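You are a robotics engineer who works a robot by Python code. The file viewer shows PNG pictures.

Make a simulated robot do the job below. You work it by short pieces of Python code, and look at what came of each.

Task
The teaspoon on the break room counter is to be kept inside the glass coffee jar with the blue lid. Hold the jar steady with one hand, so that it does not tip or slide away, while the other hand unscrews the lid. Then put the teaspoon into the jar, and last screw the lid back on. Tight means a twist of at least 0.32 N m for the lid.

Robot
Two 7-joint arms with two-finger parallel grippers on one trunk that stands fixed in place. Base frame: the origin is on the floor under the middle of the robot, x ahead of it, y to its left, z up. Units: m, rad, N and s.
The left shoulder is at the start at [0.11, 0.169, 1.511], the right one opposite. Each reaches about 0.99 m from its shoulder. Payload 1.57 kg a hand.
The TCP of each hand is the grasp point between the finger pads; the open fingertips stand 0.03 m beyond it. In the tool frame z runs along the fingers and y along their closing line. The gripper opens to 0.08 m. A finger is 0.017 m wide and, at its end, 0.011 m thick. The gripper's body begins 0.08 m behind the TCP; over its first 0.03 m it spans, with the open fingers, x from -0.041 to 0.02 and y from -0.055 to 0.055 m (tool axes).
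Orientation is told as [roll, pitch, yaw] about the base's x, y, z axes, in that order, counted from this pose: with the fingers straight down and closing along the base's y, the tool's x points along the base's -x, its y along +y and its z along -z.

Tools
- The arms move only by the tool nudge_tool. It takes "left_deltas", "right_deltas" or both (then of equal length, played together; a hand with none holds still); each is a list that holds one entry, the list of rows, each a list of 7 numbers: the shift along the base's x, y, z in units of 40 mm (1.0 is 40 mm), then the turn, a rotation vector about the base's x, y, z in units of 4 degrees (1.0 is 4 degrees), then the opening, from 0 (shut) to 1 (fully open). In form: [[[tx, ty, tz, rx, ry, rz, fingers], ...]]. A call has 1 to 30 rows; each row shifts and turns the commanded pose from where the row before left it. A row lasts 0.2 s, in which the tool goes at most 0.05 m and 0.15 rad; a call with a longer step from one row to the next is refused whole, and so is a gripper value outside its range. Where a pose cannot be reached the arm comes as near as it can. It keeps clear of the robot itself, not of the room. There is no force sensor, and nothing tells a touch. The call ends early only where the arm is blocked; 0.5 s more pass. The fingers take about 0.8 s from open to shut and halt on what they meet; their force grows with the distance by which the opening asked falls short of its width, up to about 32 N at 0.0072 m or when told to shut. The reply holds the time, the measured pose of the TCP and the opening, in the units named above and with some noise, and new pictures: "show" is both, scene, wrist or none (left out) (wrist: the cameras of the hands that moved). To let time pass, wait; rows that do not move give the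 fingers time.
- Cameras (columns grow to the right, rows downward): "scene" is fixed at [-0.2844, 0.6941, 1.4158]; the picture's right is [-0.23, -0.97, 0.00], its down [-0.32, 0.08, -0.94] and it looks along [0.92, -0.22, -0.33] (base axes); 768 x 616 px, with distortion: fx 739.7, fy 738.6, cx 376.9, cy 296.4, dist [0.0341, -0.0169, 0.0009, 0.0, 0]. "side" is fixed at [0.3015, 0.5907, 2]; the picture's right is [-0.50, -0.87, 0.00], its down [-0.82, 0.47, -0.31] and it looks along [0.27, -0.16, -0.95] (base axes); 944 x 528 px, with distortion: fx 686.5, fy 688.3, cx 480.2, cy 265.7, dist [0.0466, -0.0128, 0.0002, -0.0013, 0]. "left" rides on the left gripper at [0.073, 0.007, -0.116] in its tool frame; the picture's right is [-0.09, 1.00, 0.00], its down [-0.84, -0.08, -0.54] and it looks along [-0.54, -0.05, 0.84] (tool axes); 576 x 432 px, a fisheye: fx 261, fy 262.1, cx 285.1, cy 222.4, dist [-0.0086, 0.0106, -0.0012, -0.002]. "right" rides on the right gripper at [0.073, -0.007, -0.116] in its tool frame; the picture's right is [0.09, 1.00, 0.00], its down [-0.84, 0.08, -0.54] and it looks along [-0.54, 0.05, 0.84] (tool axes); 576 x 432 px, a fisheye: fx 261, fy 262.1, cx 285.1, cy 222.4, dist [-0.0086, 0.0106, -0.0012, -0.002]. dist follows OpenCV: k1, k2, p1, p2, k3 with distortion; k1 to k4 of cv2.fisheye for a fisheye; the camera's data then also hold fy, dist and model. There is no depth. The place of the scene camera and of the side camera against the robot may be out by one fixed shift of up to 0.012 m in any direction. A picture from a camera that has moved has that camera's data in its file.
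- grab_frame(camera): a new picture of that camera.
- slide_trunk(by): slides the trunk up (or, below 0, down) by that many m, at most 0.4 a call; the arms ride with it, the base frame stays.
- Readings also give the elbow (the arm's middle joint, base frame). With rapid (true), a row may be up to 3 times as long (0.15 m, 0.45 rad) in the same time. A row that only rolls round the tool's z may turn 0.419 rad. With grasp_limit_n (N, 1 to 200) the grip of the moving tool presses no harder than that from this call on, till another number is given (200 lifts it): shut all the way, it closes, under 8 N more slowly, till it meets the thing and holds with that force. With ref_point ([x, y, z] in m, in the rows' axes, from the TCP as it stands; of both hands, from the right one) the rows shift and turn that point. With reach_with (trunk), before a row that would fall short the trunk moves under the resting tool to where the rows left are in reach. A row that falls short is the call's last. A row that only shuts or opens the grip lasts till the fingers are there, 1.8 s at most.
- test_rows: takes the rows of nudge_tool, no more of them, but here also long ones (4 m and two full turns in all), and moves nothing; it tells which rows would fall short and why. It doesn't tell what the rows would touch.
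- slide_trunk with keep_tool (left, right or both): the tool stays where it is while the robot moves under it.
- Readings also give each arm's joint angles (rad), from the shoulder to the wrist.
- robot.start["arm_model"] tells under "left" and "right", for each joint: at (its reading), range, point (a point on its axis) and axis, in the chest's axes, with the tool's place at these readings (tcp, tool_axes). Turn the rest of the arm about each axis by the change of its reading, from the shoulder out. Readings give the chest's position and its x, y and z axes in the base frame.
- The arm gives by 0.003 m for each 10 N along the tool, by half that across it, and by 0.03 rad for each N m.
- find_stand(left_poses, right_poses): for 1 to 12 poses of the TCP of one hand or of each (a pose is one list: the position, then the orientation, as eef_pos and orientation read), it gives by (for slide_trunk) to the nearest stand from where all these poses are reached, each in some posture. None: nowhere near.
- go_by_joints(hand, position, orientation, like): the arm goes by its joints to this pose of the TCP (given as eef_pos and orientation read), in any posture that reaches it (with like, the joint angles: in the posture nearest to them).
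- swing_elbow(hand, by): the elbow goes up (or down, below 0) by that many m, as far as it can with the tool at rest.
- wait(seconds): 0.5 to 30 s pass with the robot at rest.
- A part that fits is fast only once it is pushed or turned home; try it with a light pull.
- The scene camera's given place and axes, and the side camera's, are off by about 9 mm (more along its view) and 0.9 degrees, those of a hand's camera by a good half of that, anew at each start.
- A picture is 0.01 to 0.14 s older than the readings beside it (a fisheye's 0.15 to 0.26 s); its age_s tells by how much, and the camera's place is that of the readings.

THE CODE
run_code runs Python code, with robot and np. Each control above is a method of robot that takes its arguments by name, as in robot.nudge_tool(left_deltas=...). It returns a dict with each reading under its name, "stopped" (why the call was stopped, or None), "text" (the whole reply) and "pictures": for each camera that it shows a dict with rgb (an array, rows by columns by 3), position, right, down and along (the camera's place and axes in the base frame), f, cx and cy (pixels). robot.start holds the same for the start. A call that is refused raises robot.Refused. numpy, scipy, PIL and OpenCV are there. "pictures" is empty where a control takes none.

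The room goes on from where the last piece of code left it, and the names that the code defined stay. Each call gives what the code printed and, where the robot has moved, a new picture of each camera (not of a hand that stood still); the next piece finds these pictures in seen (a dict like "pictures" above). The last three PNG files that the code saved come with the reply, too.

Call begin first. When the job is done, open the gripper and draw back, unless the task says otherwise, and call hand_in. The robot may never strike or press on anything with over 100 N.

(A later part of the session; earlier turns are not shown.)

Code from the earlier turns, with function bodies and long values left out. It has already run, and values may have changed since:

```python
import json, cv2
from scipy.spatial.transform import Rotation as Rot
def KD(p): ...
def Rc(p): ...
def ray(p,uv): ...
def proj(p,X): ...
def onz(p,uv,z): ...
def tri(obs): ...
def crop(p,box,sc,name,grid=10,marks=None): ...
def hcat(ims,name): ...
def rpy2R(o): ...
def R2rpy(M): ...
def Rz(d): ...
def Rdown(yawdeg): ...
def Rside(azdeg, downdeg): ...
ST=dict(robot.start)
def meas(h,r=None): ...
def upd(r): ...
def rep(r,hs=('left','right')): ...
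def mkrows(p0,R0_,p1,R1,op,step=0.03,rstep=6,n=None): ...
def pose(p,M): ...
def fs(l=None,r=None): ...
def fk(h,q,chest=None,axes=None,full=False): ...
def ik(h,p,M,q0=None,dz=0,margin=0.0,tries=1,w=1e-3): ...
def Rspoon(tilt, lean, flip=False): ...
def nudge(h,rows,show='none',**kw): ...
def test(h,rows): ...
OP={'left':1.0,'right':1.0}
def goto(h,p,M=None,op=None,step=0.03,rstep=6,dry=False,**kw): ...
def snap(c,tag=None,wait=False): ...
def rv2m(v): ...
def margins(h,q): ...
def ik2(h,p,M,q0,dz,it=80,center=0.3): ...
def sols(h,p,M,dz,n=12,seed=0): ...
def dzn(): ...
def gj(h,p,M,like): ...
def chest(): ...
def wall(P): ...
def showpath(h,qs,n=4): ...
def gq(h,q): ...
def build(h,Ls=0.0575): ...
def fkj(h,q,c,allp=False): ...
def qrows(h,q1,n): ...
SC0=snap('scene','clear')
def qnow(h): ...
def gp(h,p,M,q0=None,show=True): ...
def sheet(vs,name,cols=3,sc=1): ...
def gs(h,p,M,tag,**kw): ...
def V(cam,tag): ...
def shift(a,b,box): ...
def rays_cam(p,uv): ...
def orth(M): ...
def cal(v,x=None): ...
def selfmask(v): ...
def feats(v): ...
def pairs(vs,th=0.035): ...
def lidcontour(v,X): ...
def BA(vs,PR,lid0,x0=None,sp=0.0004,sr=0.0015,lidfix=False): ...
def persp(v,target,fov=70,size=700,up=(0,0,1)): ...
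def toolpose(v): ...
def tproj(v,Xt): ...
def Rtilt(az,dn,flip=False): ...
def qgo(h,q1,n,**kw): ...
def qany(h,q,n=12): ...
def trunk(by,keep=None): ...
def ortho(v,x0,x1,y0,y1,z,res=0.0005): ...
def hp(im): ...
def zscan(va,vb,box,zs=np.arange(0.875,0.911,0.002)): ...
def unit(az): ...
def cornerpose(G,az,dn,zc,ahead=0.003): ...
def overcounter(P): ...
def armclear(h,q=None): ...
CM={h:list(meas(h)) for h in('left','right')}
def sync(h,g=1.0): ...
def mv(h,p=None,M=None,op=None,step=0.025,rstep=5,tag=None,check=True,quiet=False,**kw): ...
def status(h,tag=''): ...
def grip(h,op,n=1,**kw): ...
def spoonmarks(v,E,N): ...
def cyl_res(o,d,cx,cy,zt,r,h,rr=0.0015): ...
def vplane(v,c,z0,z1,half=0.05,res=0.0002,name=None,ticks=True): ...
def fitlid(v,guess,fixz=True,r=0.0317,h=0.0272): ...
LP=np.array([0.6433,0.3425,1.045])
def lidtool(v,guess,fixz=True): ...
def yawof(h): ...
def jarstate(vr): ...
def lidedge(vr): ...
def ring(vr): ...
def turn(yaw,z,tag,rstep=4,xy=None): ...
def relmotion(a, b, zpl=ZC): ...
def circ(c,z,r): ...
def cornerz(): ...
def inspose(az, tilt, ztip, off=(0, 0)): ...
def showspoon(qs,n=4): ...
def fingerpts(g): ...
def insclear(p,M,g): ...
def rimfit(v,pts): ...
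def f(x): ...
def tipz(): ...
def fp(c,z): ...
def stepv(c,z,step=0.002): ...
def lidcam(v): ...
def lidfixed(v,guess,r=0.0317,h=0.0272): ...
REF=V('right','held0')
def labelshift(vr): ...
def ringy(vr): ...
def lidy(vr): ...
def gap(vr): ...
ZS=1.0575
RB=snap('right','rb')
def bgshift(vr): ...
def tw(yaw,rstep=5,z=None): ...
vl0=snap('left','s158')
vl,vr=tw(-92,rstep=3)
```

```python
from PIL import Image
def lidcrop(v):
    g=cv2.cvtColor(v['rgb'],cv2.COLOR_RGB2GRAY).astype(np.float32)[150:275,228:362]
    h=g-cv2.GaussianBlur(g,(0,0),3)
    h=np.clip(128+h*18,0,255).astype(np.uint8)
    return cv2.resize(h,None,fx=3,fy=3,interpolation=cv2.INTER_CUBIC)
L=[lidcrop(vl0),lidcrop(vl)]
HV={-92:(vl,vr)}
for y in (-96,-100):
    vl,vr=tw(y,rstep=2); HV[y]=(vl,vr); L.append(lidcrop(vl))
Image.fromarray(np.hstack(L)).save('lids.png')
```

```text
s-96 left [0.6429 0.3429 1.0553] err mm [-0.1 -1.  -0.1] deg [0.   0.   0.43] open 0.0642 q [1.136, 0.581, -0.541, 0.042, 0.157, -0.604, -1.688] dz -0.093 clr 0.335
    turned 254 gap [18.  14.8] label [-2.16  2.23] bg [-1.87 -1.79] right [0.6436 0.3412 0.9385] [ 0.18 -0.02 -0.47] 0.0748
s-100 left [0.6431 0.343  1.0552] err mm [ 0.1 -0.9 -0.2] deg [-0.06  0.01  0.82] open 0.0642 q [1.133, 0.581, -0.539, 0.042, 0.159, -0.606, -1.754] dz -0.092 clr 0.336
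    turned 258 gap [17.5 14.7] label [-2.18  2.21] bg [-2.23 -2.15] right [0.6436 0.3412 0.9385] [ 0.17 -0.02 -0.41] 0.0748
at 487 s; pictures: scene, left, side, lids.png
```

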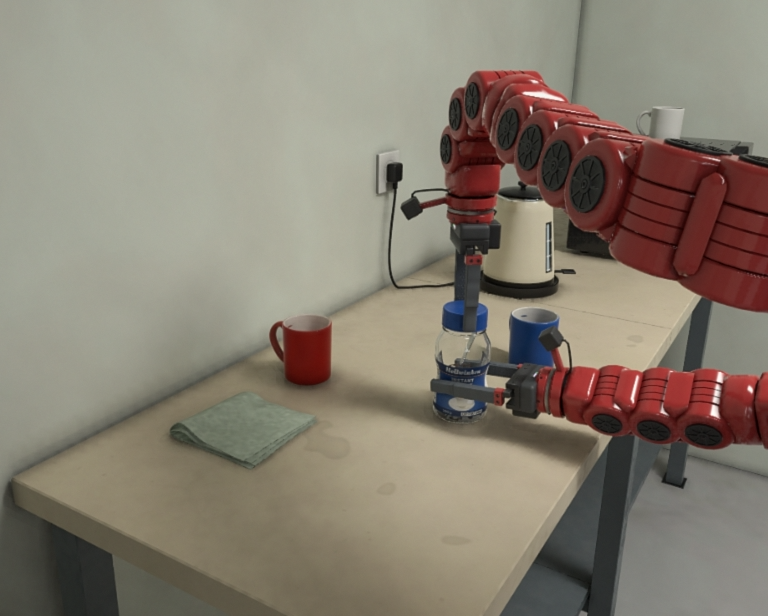

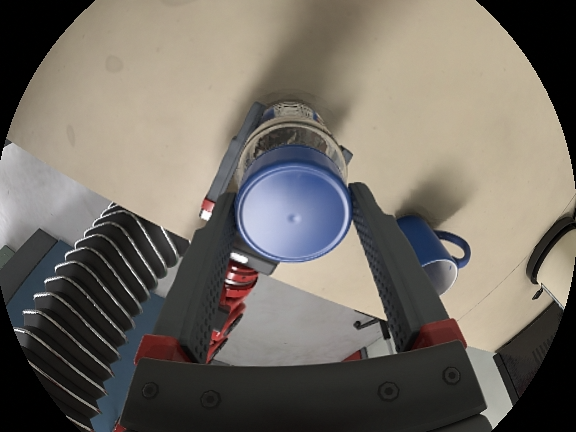

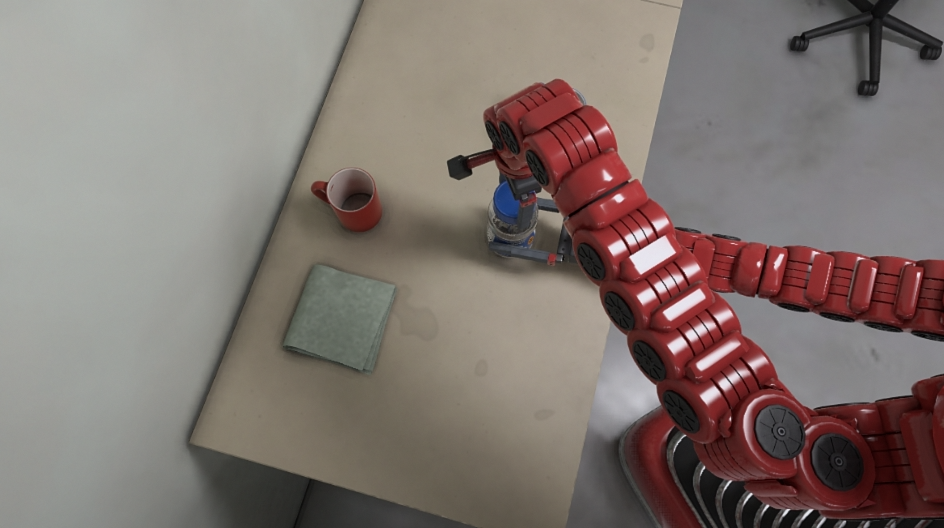

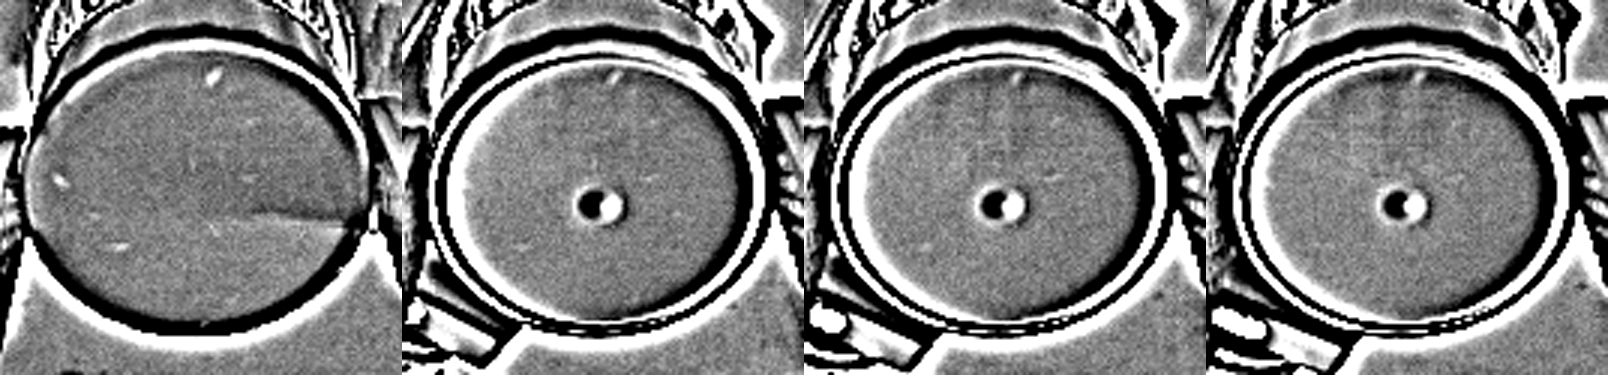

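```python
L=[lidcrop(vl)]
for y in (-104,-108,-112):
    vl,vr=tw(y,rstep=2); HV[y]=(vl,vr); L.append(lidcrop(vl))
Image.fromarray(np.hstack(L)).save('lids.png')
Image.fromarray(vr['rgb']).save('r.png')
```

```text
s-104 left [0.6423 0.3424 1.0558] err mm [-0.7 -1.5  0.5] deg [-0.19 -0.07  0.87] open 0.0642 q [1.134, 0.581, -0.541, 0.042, 0.159, -0.606, -1.82] dz -0.092 clr 0.336
    turned 262 gap [16.7 14.6] label [-2.28  2.29] bg [-2.68 -2.68] right [0.6436 0.341  0.9385] [ 0.22 -0.05 -0.7 ] 0.0748
s-108 left [0.6425 0.3425 1.0557] err mm [-0.5 -1.4  0.4] deg [-0.15  0.11  1.09] open 0.0642 q [1.133, 0.581, -0.539, 0.042, 0.159, -0.606, -1.887] dz -0.092 clr 0.336
    turned 266 gap [16.3 14.6] label [-2.31  2.31] bg [-3.1  -3.14] right [0.6436 0.341  0.9385] [ 0.14  0.02 -0.82] 0.0748
s-112 left [0.6426 0.3425 1.0557] err mm [-0.4 -1.4  0.5] deg [-0.16  0.06  1.36] open 0.0642 q [1.131, 0.581, -0.539, 0.042, 0.159, -0.606, -1.953] dz -0.092 clr 0.336
    turned 270 gap [16.  14.6] label [-2.38  2.29] bg [-3.26 -3.31] right [0.6436 0.3409 0.9385] [ 0.15  0.04 -0.82] 0.0748
at 495 s; pictures: scene, left, side, lids.png, r.png
```

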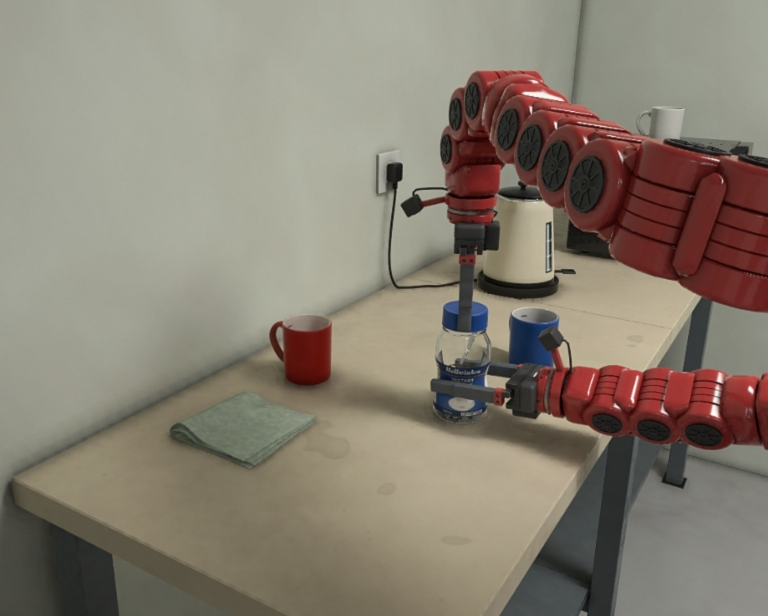

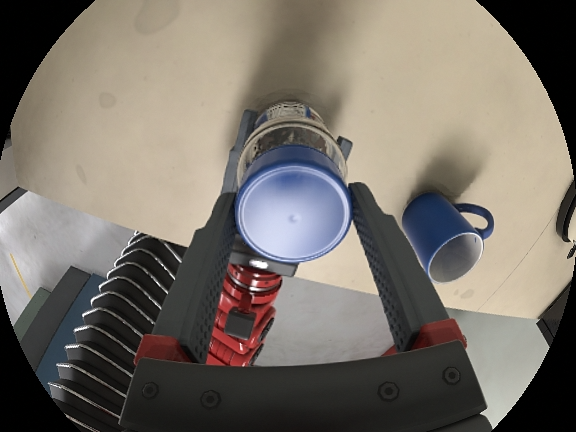

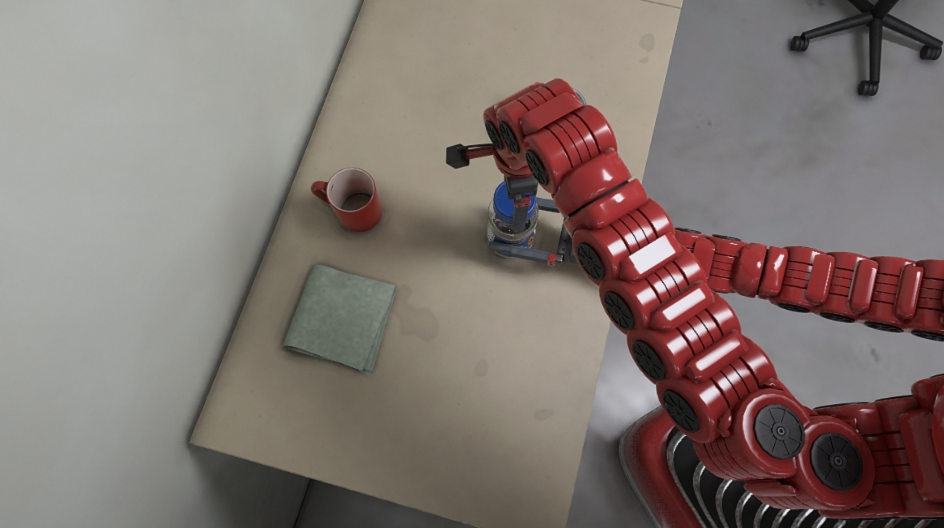

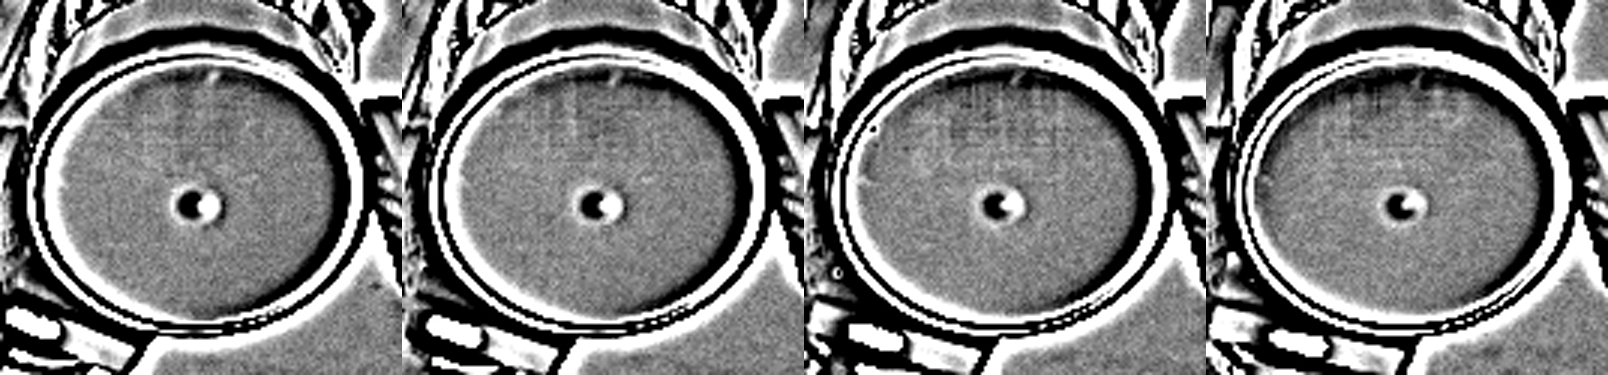

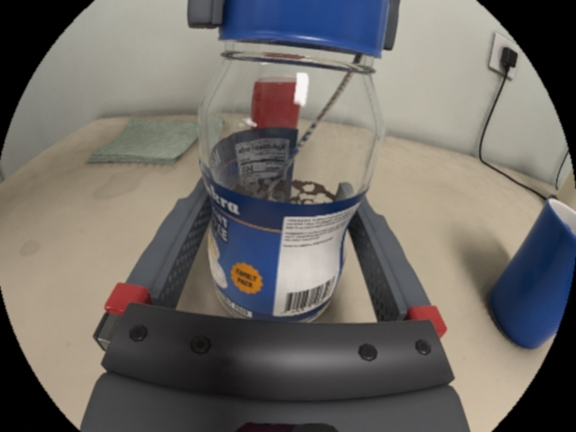

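```python
L=[lidcrop(vl)]
vl,vr=tw(-115,rstep=1.5); HV[-115]=(vl,vr); L.append(lidcrop(vl))
for i in range(3):
    robot_r=robot.wait(seconds=0.5)
    try:
        upd(robot_r)
    except Exception as e: pass
    status('left'); status('right')
vr=snap('right','t'); print(gap(vr),labelshift(vr),bgshift(vr))
Image.fromarray(np.hstack(L)).save('lids.png')
```

```text
s-115 left [0.6428 0.3429 1.0556] err mm [-0.2 -1.   0.4] deg [-0.19  0.15  1.21] open 0.0642 q [1.127, 0.581, -0.536, 0.042, 0.159, -0.606, -2.009] dz -0.092 clr 0.337
    turned 273 gap [15.6 14.4] label [-2.45  2.31] bg [-3.36 -3.35] right [0.6437 0.3411 0.9385] [ 0.13  0.02 -0.82] 0.0748
 left [0.6427 0.3429 1.0556] err mm [-0.3 -1.   0.4] deg [-0.19  0.15  1.21] open 0.0642 q [1.127, 0.581, -0.536, 0.042, 0.159, -0.606, -2.009] dz -0.092 clr 0.337
 right [0.6437 0.3412 0.9385] err mm [1.4 1.3 3.5] deg [ 0.13  0.01 -0.93] open 0.0748 q [-0.956, 0.239, 0.133, 0.14, -0.274, 0.07, -2.679] dz -0.092 clr 0.021
 left [0.6427 0.3429 1.0556] err mm [-0.3 -1.   0.4] deg [-0.19  0.15  1.21] open 0.0642 q [1.127, 0.581, -0.536, 0.042, 0.159, -0.606, -2.009] dz -0.092 clr 0.337
 right [0.6437 0.3412 0.9385] err mm [1.4 1.3 3.5] deg [ 0.13  0.01 -0.82] open 0.0748 q [-0.956, 0.239, 0.133, 0.14, -0.274, 0.07, -2.679] dz -0.092 clr 0.021
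 left [0.6427 0.3429 1.0556] err mm [-0.3 -1.   0.4] deg [-0.19  0.15  1.21] open 0.0642 q [1.127, 0.581, -0.536, 0.042, 0.159, -0.606, -2.009] dz -0.092 clr 0.337
 right [0.6437 0.3412 0.9385] err mm [1.4 1.3 3.5] deg [ 0.13  0.02 -0.82] open 0.0748 q [-0.958, 0.239, 0.133, 0.14, -0.274, 0.072, -2.677] dz -0.092 clr 0.021
[15.6 14.5] [-2.5   2.28] [-3.24 -3.26]
at 501 s; pictures: scene, left, side, lids.png
```

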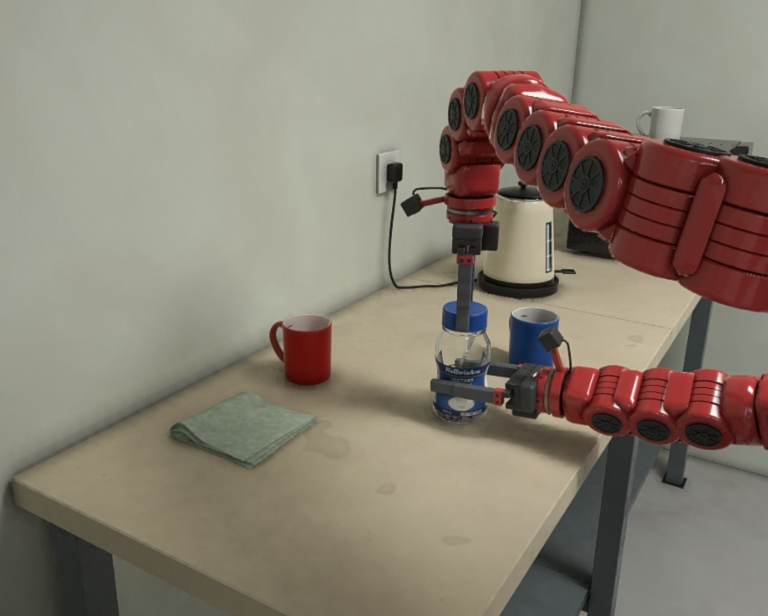

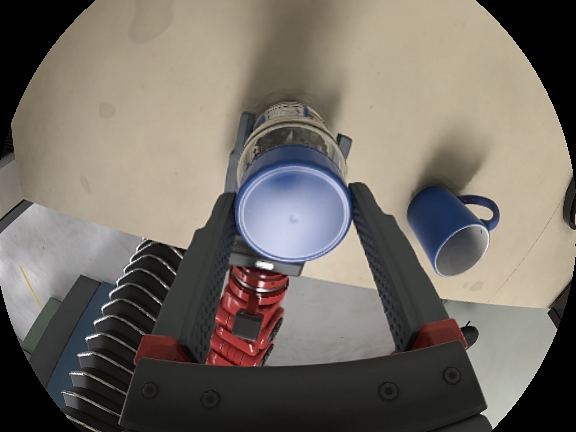

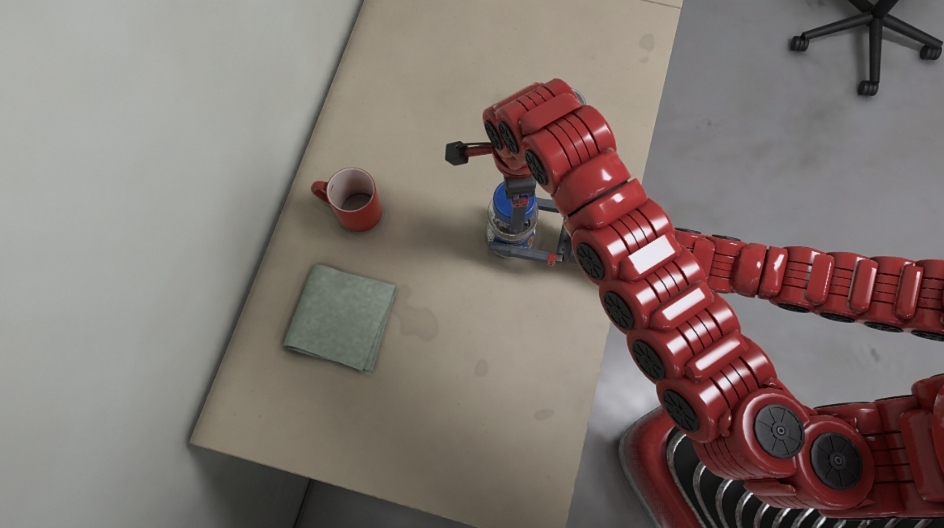

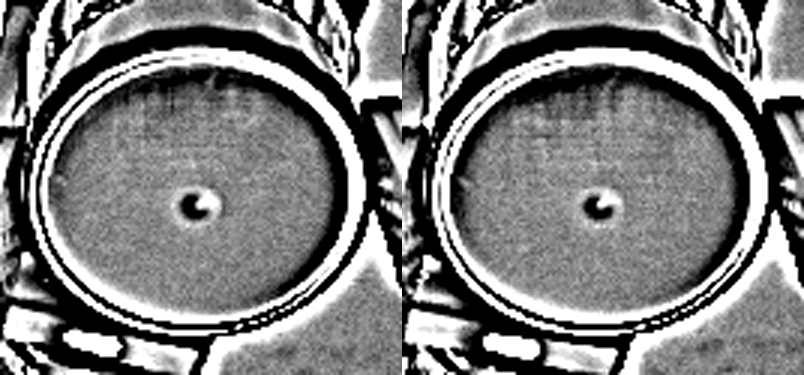

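```python
L=[lidcrop(HV[-100][0]),lidcrop(vl)]
for y in (-118,-122):
    vl,vr=tw(y,rstep=1.5); HV[y]=(vl,vr); L.append(lidcrop(vl))
Image.fromarray(np.hstack(L)).save('lids.png')
```

```text
s-118 left [0.6428 0.342  1.0556] err mm [-0.2 -1.9  0.4] deg [-0.23  0.05  1.52] open 0.0642 q [1.129, 0.581, -0.538, 0.042, 0.159, -0.606, -2.054] dz -0.092 clr 0.337
    turned 276 gap [15.4 14.7] label [-5.78  3.33] bg [-4.67 -4.96] right [0.6425 0.3415 0.9388] [ 0.19  0.16 -0.99] 0.0745
s-122 left [0.6431 0.3442 1.0567] err mm [0.1 0.3 1.5] deg [-0.33  0.    1.39] open 0.0642 q [1.134, 0.579, -0.538, 0.042, 0.159, -0.606, -2.128] dz -0.092 clr 0.335
    turned 280 gap [15.  21.8] label [-11.57   1.84] bg [-5.22 -5.61] right [0.6405 0.3407 0.9387] [ 0.29  0.01 -1.16] 0.0738
at 508 s; pictures: scene, left, side, lids.png
```

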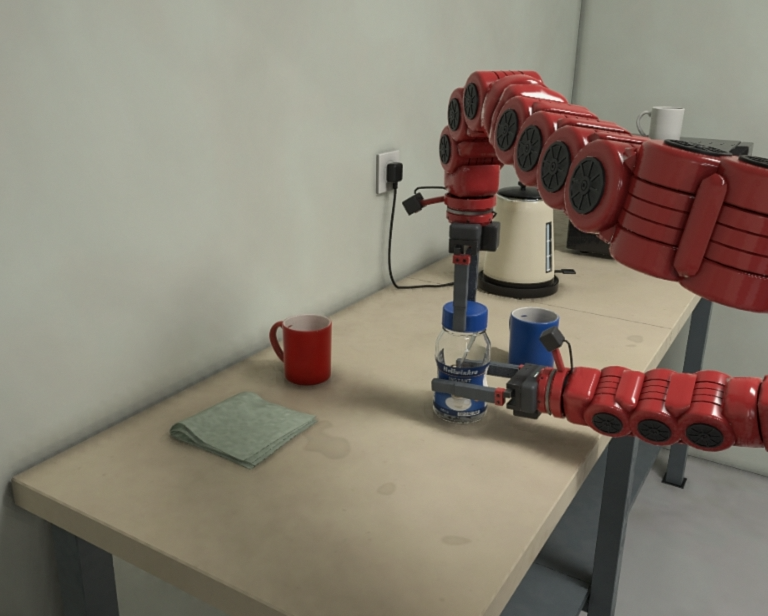

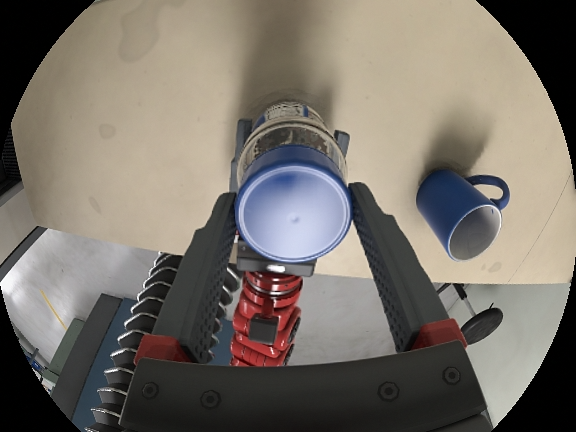

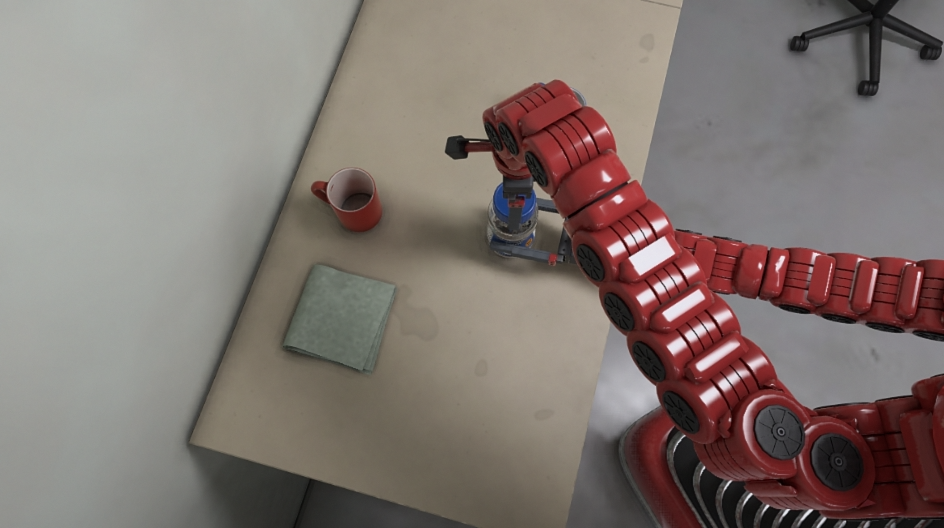

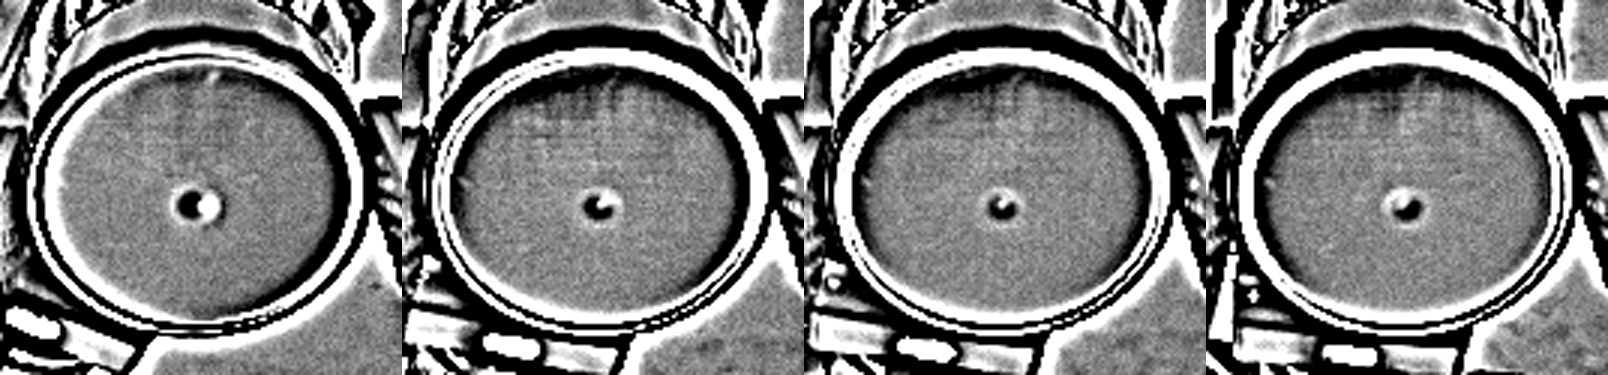

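```python
va=vr
grip('left',1.0,2)
vr=snap('right','rel',True); status('right')
print(gap(vr),labelshift(vr),bgshift(vr))
Image.fromarray(np.hstack([HV[-115][1]['rgb'],va['rgb'],vr['rgb']])).save('r.png')
```

```text
left [0.6427 0.3447 1.0571] err mm [-0.3  0.8  1.9] deg [-0.32 -0.07  0.36] open 0.0799 q [1.127, 0.579, -0.532, 0.042, 0.159, -0.606, -2.154] dz -0.092 clr 0.335
 right [0.6413 0.3409 0.9387] err mm [-1.   1.   3.7] deg [ 0.6  -0.08 -0.2 ] open 0.0737 q [-0.97, 0.243, 0.143, 0.131, -0.298, 0.082, -2.639] dz -0.092 clr 0.02
[15.1 22. ] [-11.84   1.37] [-1.64 -1.42]
at 513 s; pictures: scene, left, side, r.png
```

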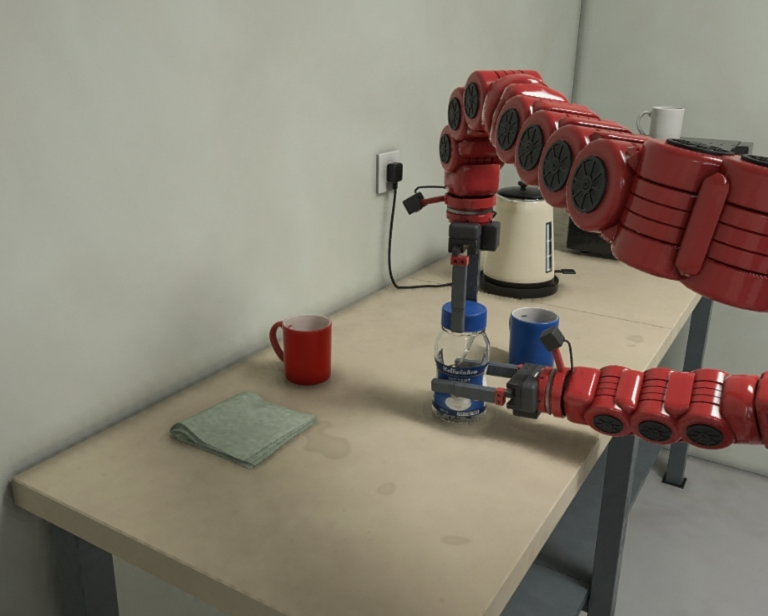

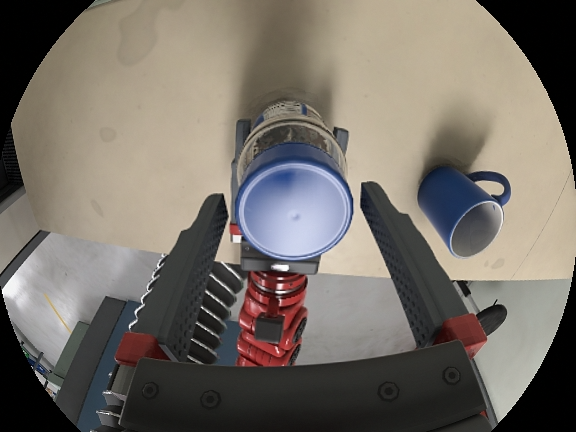

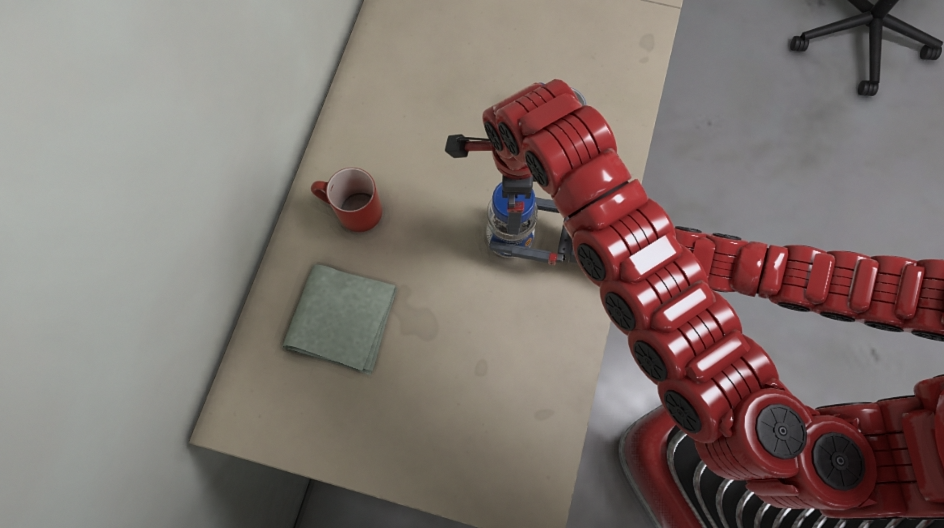

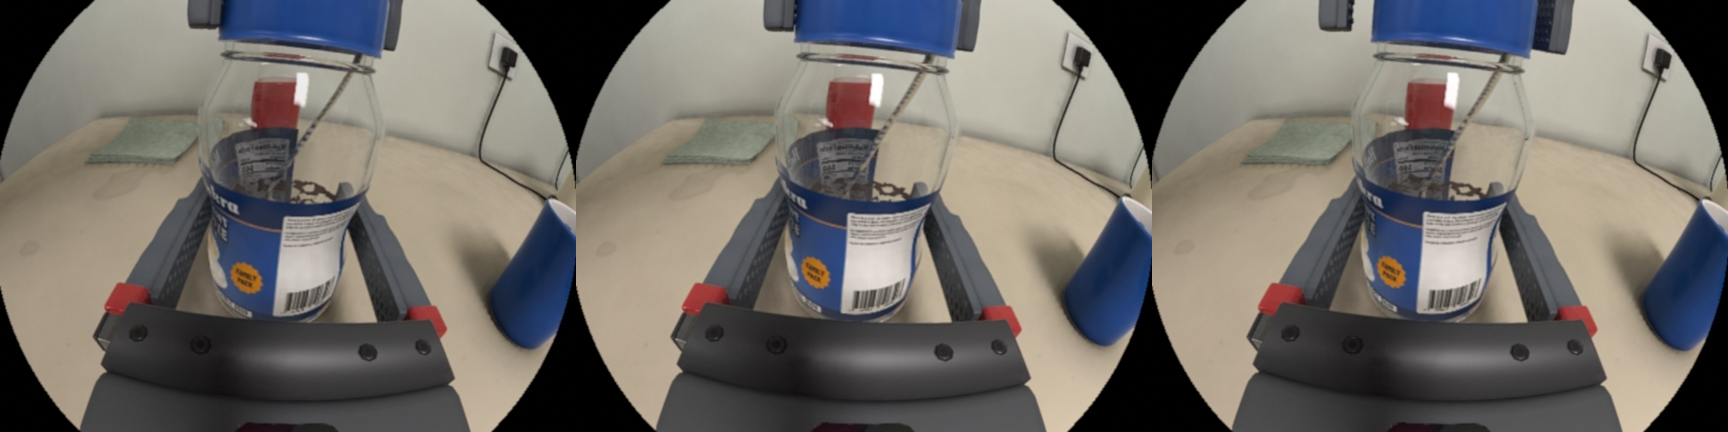

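```python
mv('left',[LP[0],LP[1],1.108],step=0.012)
mv('left',[0.60,0.45,1.115],step=0.02)
vr=snap('right','clear',True); status('right')
print(gap(vr),labelshift(vr),bgshift(vr))
Image.fromarray(np.hstack([REF['rgb'],vr['rgb']])).resize((1728,648),Image.LANCZOS).save('r.png')
```

```text
left [0.6444 0.3437 1.1099] err mm [ 1.4 -0.2  1.9] deg [-0.26  0.02  0.36] open 0.0799 q [1.087, 0.59, -0.499, 0.073, 0.188, -0.654, -2.147] dz -0.084 clr 0.365
 left [0.601  0.449  1.1168] err mm [ 1.  -1.   1.8] deg [-0.54 -0.    0.36] open 0.0799 q [1.255, 0.581, -0.478, 0.08, 0.164, -0.661, -2.361] dz -0.077 clr 0.368
 right [0.6423 0.3423 0.9386] err mm [0.  2.4 3.6] deg [ 0.47  0.04 -0.2 ] open 0.0737 q [-0.897, 0.258, 0.098, 0.099, -0.271, 0.112, -2.747] dz -0.077 clr 0.019
[14.8 26. ] [-11.84   1.5 ] [-0.46 -0.61]
at 519 s; pictures: scene, left, side, r.png
```

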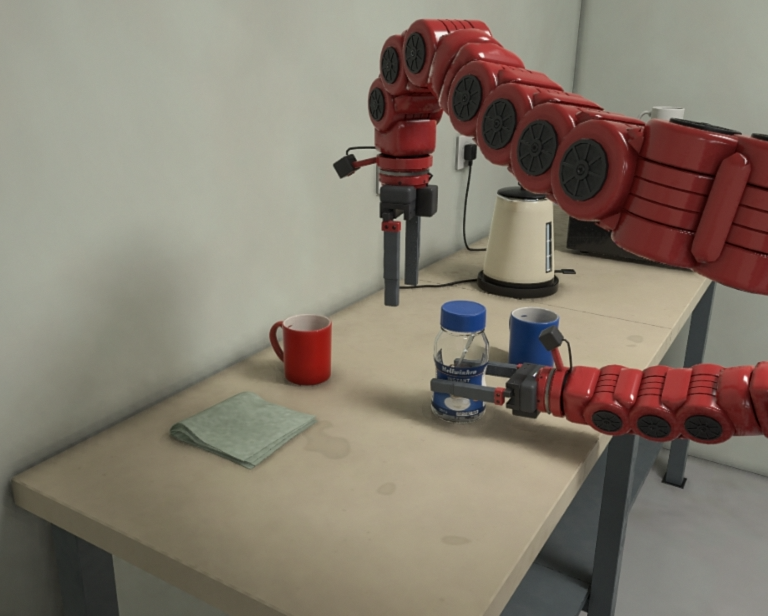

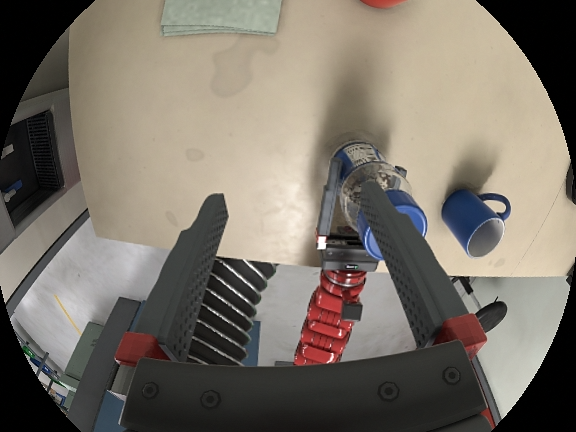

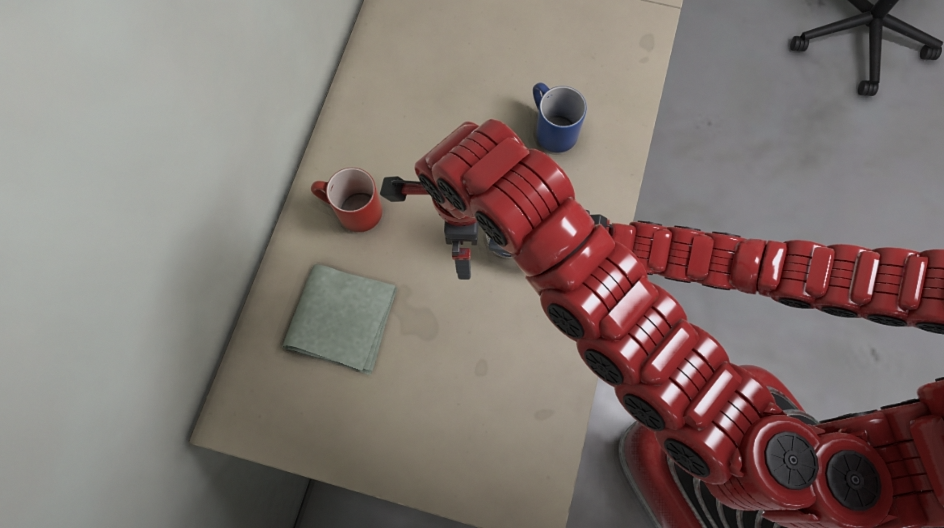

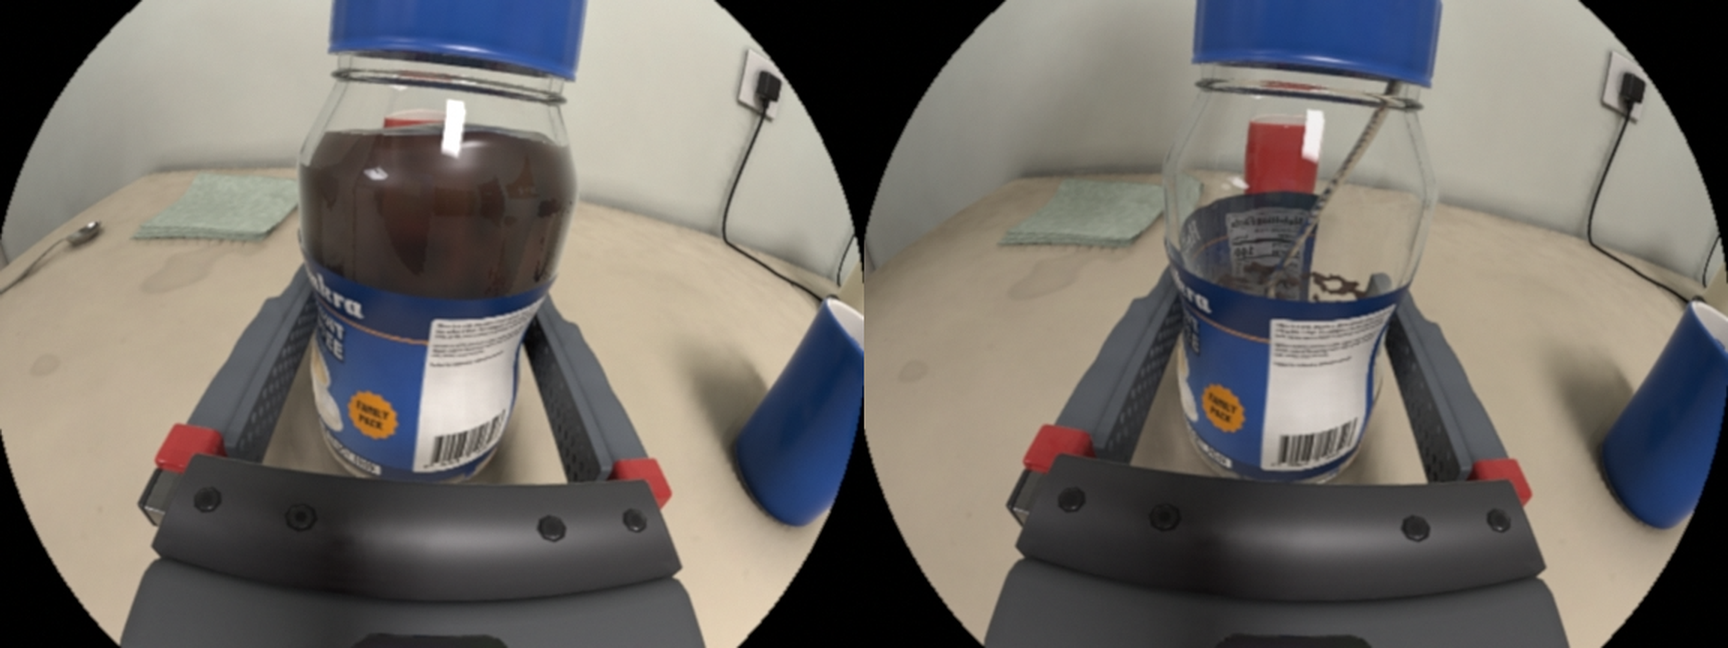

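```python
mv('left',[0.56,0.55,1.11],Rdown(-60),step=0.02,rstep=7)
status('right')
grip('right',1.0,3)
vr=snap('right','open',True); status('right')
vl=snap('left','open')
Image.fromarray(np.hstack([vr['rgb'],vl['rgb']])).resize((1728,648),Image.LANCZOS).save('r.png')
```

```text
left [0.5615 0.5492 1.1112] err mm [ 1.5 -0.8  1.2] deg [-0.39 -0.36  0.18] open 0.0799 q [1.267, 0.62, -0.372, 0.01, 0.209, -0.607, -1.538] dz -0.077 clr 0.39
 right [0.6418 0.3426 0.9391] err mm [-0.5  2.7  4.1] deg [0.41 0.14 0.15] open 0.0738 q [-0.953, 0.257, 0.129, 0.098, -0.25, 0.112, -2.721] dz -0.077 clr 0.021
 right [0.6411 0.342  0.9372] err mm [-1.2  2.1  2.2] deg [-0.07  0.23  0.16] open 0.0801 q [-0.956, 0.255, 0.131, 0.103, -0.264, 0.105, -2.705] dz -0.078 clr 0.021
 right [0.6414 0.342  0.9371] err mm [-0.9  2.1  2.1] deg [-0.15  0.31  0.16] open 0.0801 q [-0.956, 0.255, 0.131, 0.103, -0.264, 0.106, -2.705] dz -0.078 clr 0.021
at 526 s; pictures: scene, right, left, side, r.png
```

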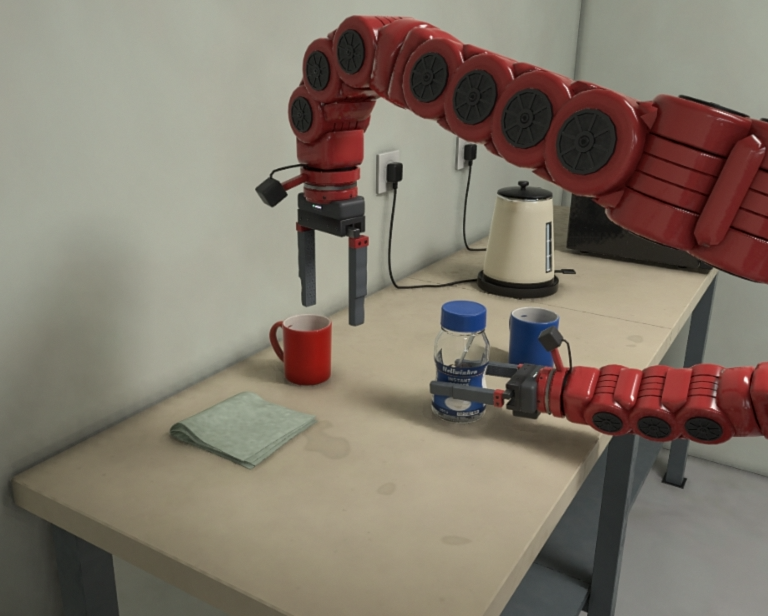

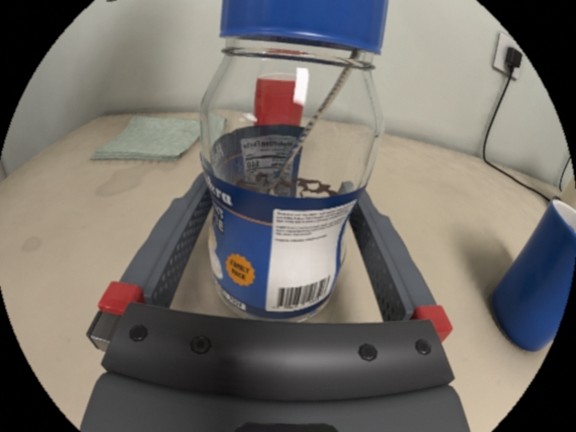

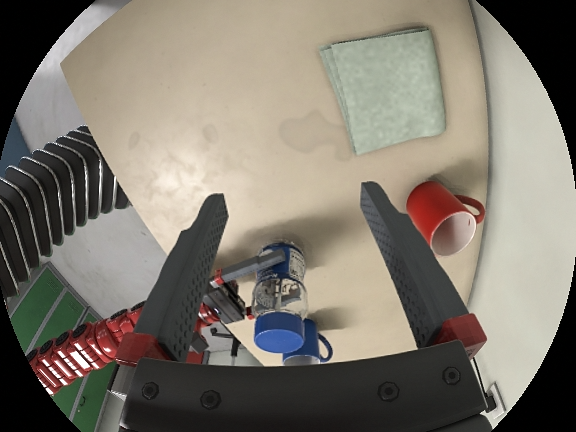

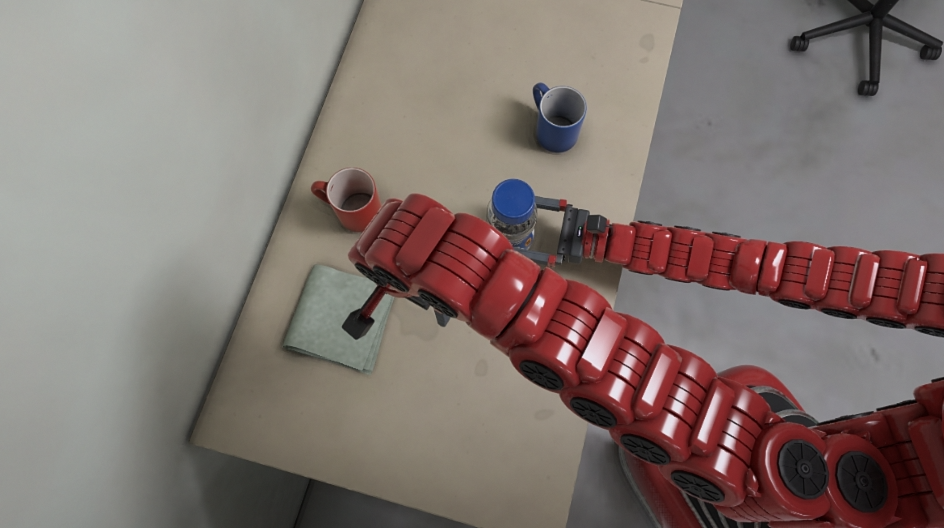

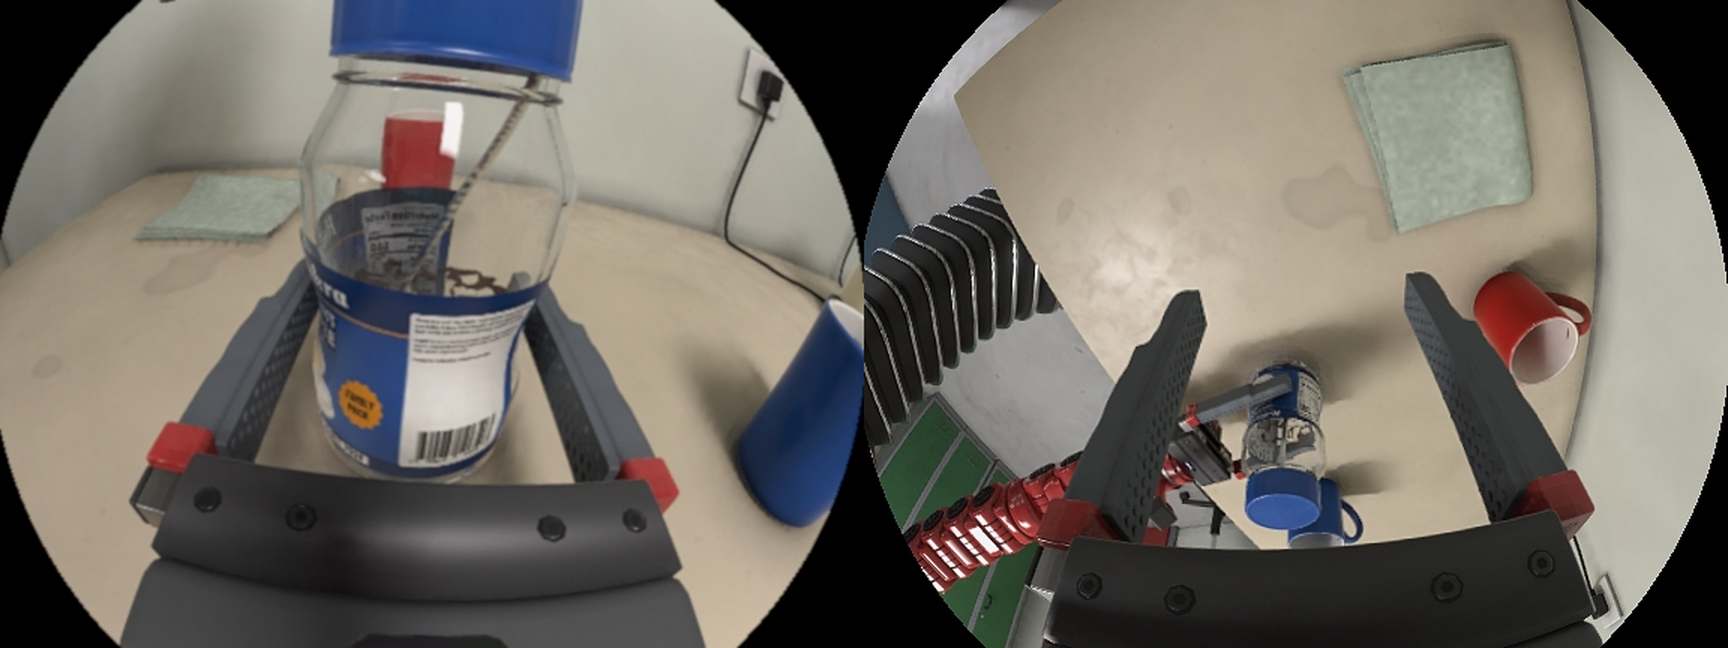

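```python
sync('right')
p0=CM['right'][0].copy(); u=np.array(unit(48),float); print(p0,u)
if len(u)==2: u=np.r_[u,0]
for d in (0.015,0.03,0.05):
    v=mv('right',p0-d*u+[0,0,0.0],step=0.006,tag='b%d'%(d*1000))
    pm,_=meas('right'); print('   lateral mm',round(float(np.cross(u,pm-p0)[2]*1e3),1))
```

```text
[0.6414 0.342  0.9371] [0.66913061 0.74314483 0.        ]
b15 right [0.6325 0.3303 0.9365] err mm [ 1.1 -0.6 -0.6] deg [ 0.14 -0.44 -0.22] open 0.0801 q [-0.96, 0.222, 0.138, 0.145, -0.276, 0.082, -2.665] dz -0.078 clr 0.02
   lateral mm -1.2
b30 right [0.6208 0.3195 0.9364] err mm [-0.5 -0.2 -0.7] deg [ 0.13 -0.46 -0.22] open 0.0801 q [-0.977, 0.192, 0.152, 0.183, -0.281, 0.058, -2.618] dz -0.078 clr 0.025
   lateral mm 0.3
b50 right [0.6088 0.3047 0.9364] err mm [ 0.9 -0.1 -0.7] deg [ 0.05 -0.37 -0.16] open 0.0801 q [-0.99, 0.159, 0.168, 0.222, -0.276, 0.037, -2.573] dz -0.078 clr 0.034
   lateral mm -0.7
at 532 s; pictures: scene, right, side
```

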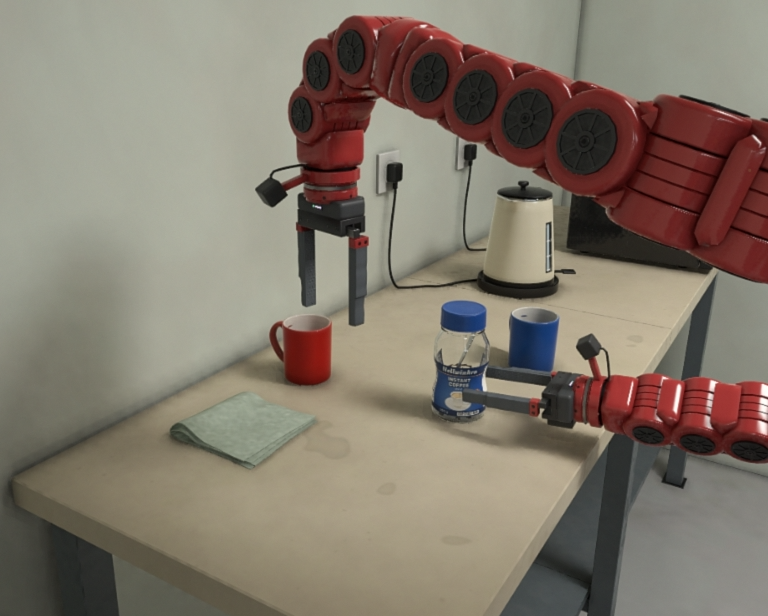

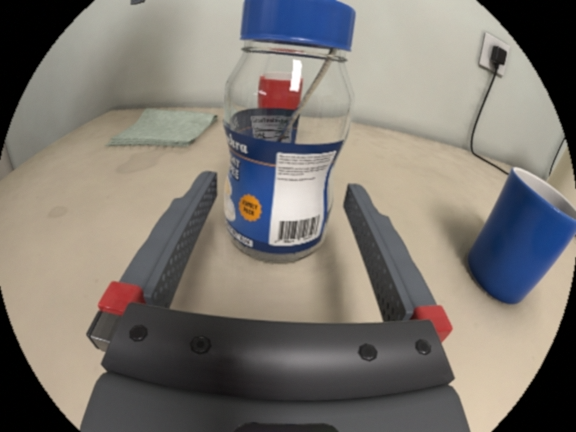

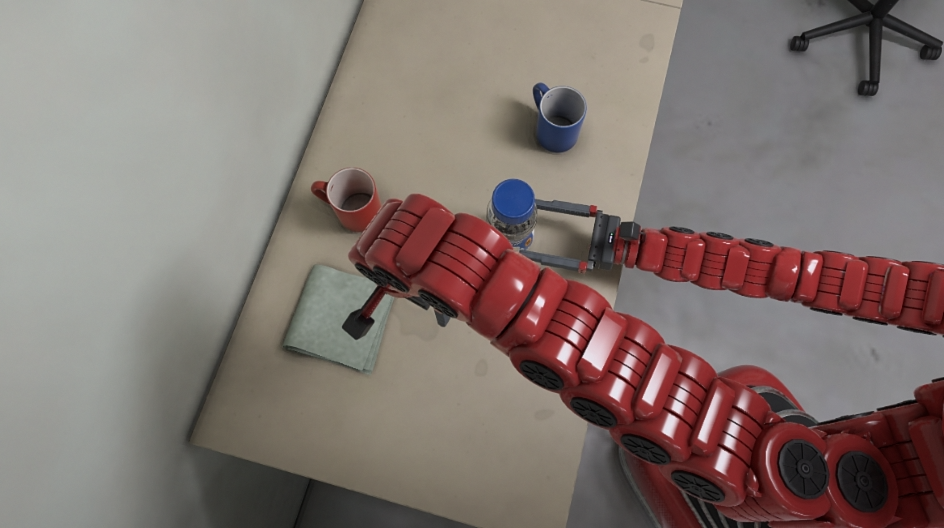

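```python
mv('right',p0-0.10*u+[0,0,0.003],step=0.012)
vr=mv('right',p0-0.15*u+[0,0,0.04],step=0.015,tag='back')
mv('left',[0.50,0.62,1.12],Rdown(0),step=0.02,rstep=7)
sc=snap('scene','end',True); sd=snap('side','end')
def g(v): return v['rgb'] if isinstance(v,dict) else v
A=np.hstack([g(SC0)[280:440,400:580],sc['rgb'][280:440,400:580]])
Image.fromarray(A).resize((A.shape[1]*4,A.shape[0]*4),Image.LANCZOS).save('a.png')
Image.fromarray(np.hstack([g(SC0),sc['rgb']])).save('b.png')
Image.fromarray(vr['rgb'][20:260,170:410]).resize((960,960),Image.LANCZOS).save('c.png')
```

```text
right [0.5753 0.268  0.9405] err mm [0.8 0.3 0.4] deg [ 0.14 -0.44 -0.22] open 0.0801 q [-0.983, 0.086, 0.192, 0.309, -0.255, -0.012, -2.517] dz -0.078 clr 0.069
back right [0.5419 0.2318 0.9781] err mm [0.9 1.3 1. ] deg [ 0.05 -0.38 -0.16] open 0.0801 q [-0.967, 0.014, 0.264, 0.415, -0.178, -0.091, -2.436] dz -0.078 clr 0.131
 left [0.5015 0.6182 1.1228] err mm [ 1.5 -1.8  2.8] deg [0.   0.   0.23] open 0.0799 q [1.36, 0.607, -0.33, 0.03, 0.162, -0.627, -0.66] dz -0.073 clr 0.39
at 540 s; pictures: scene, right, left, side, a.png, b.png, c.png
```

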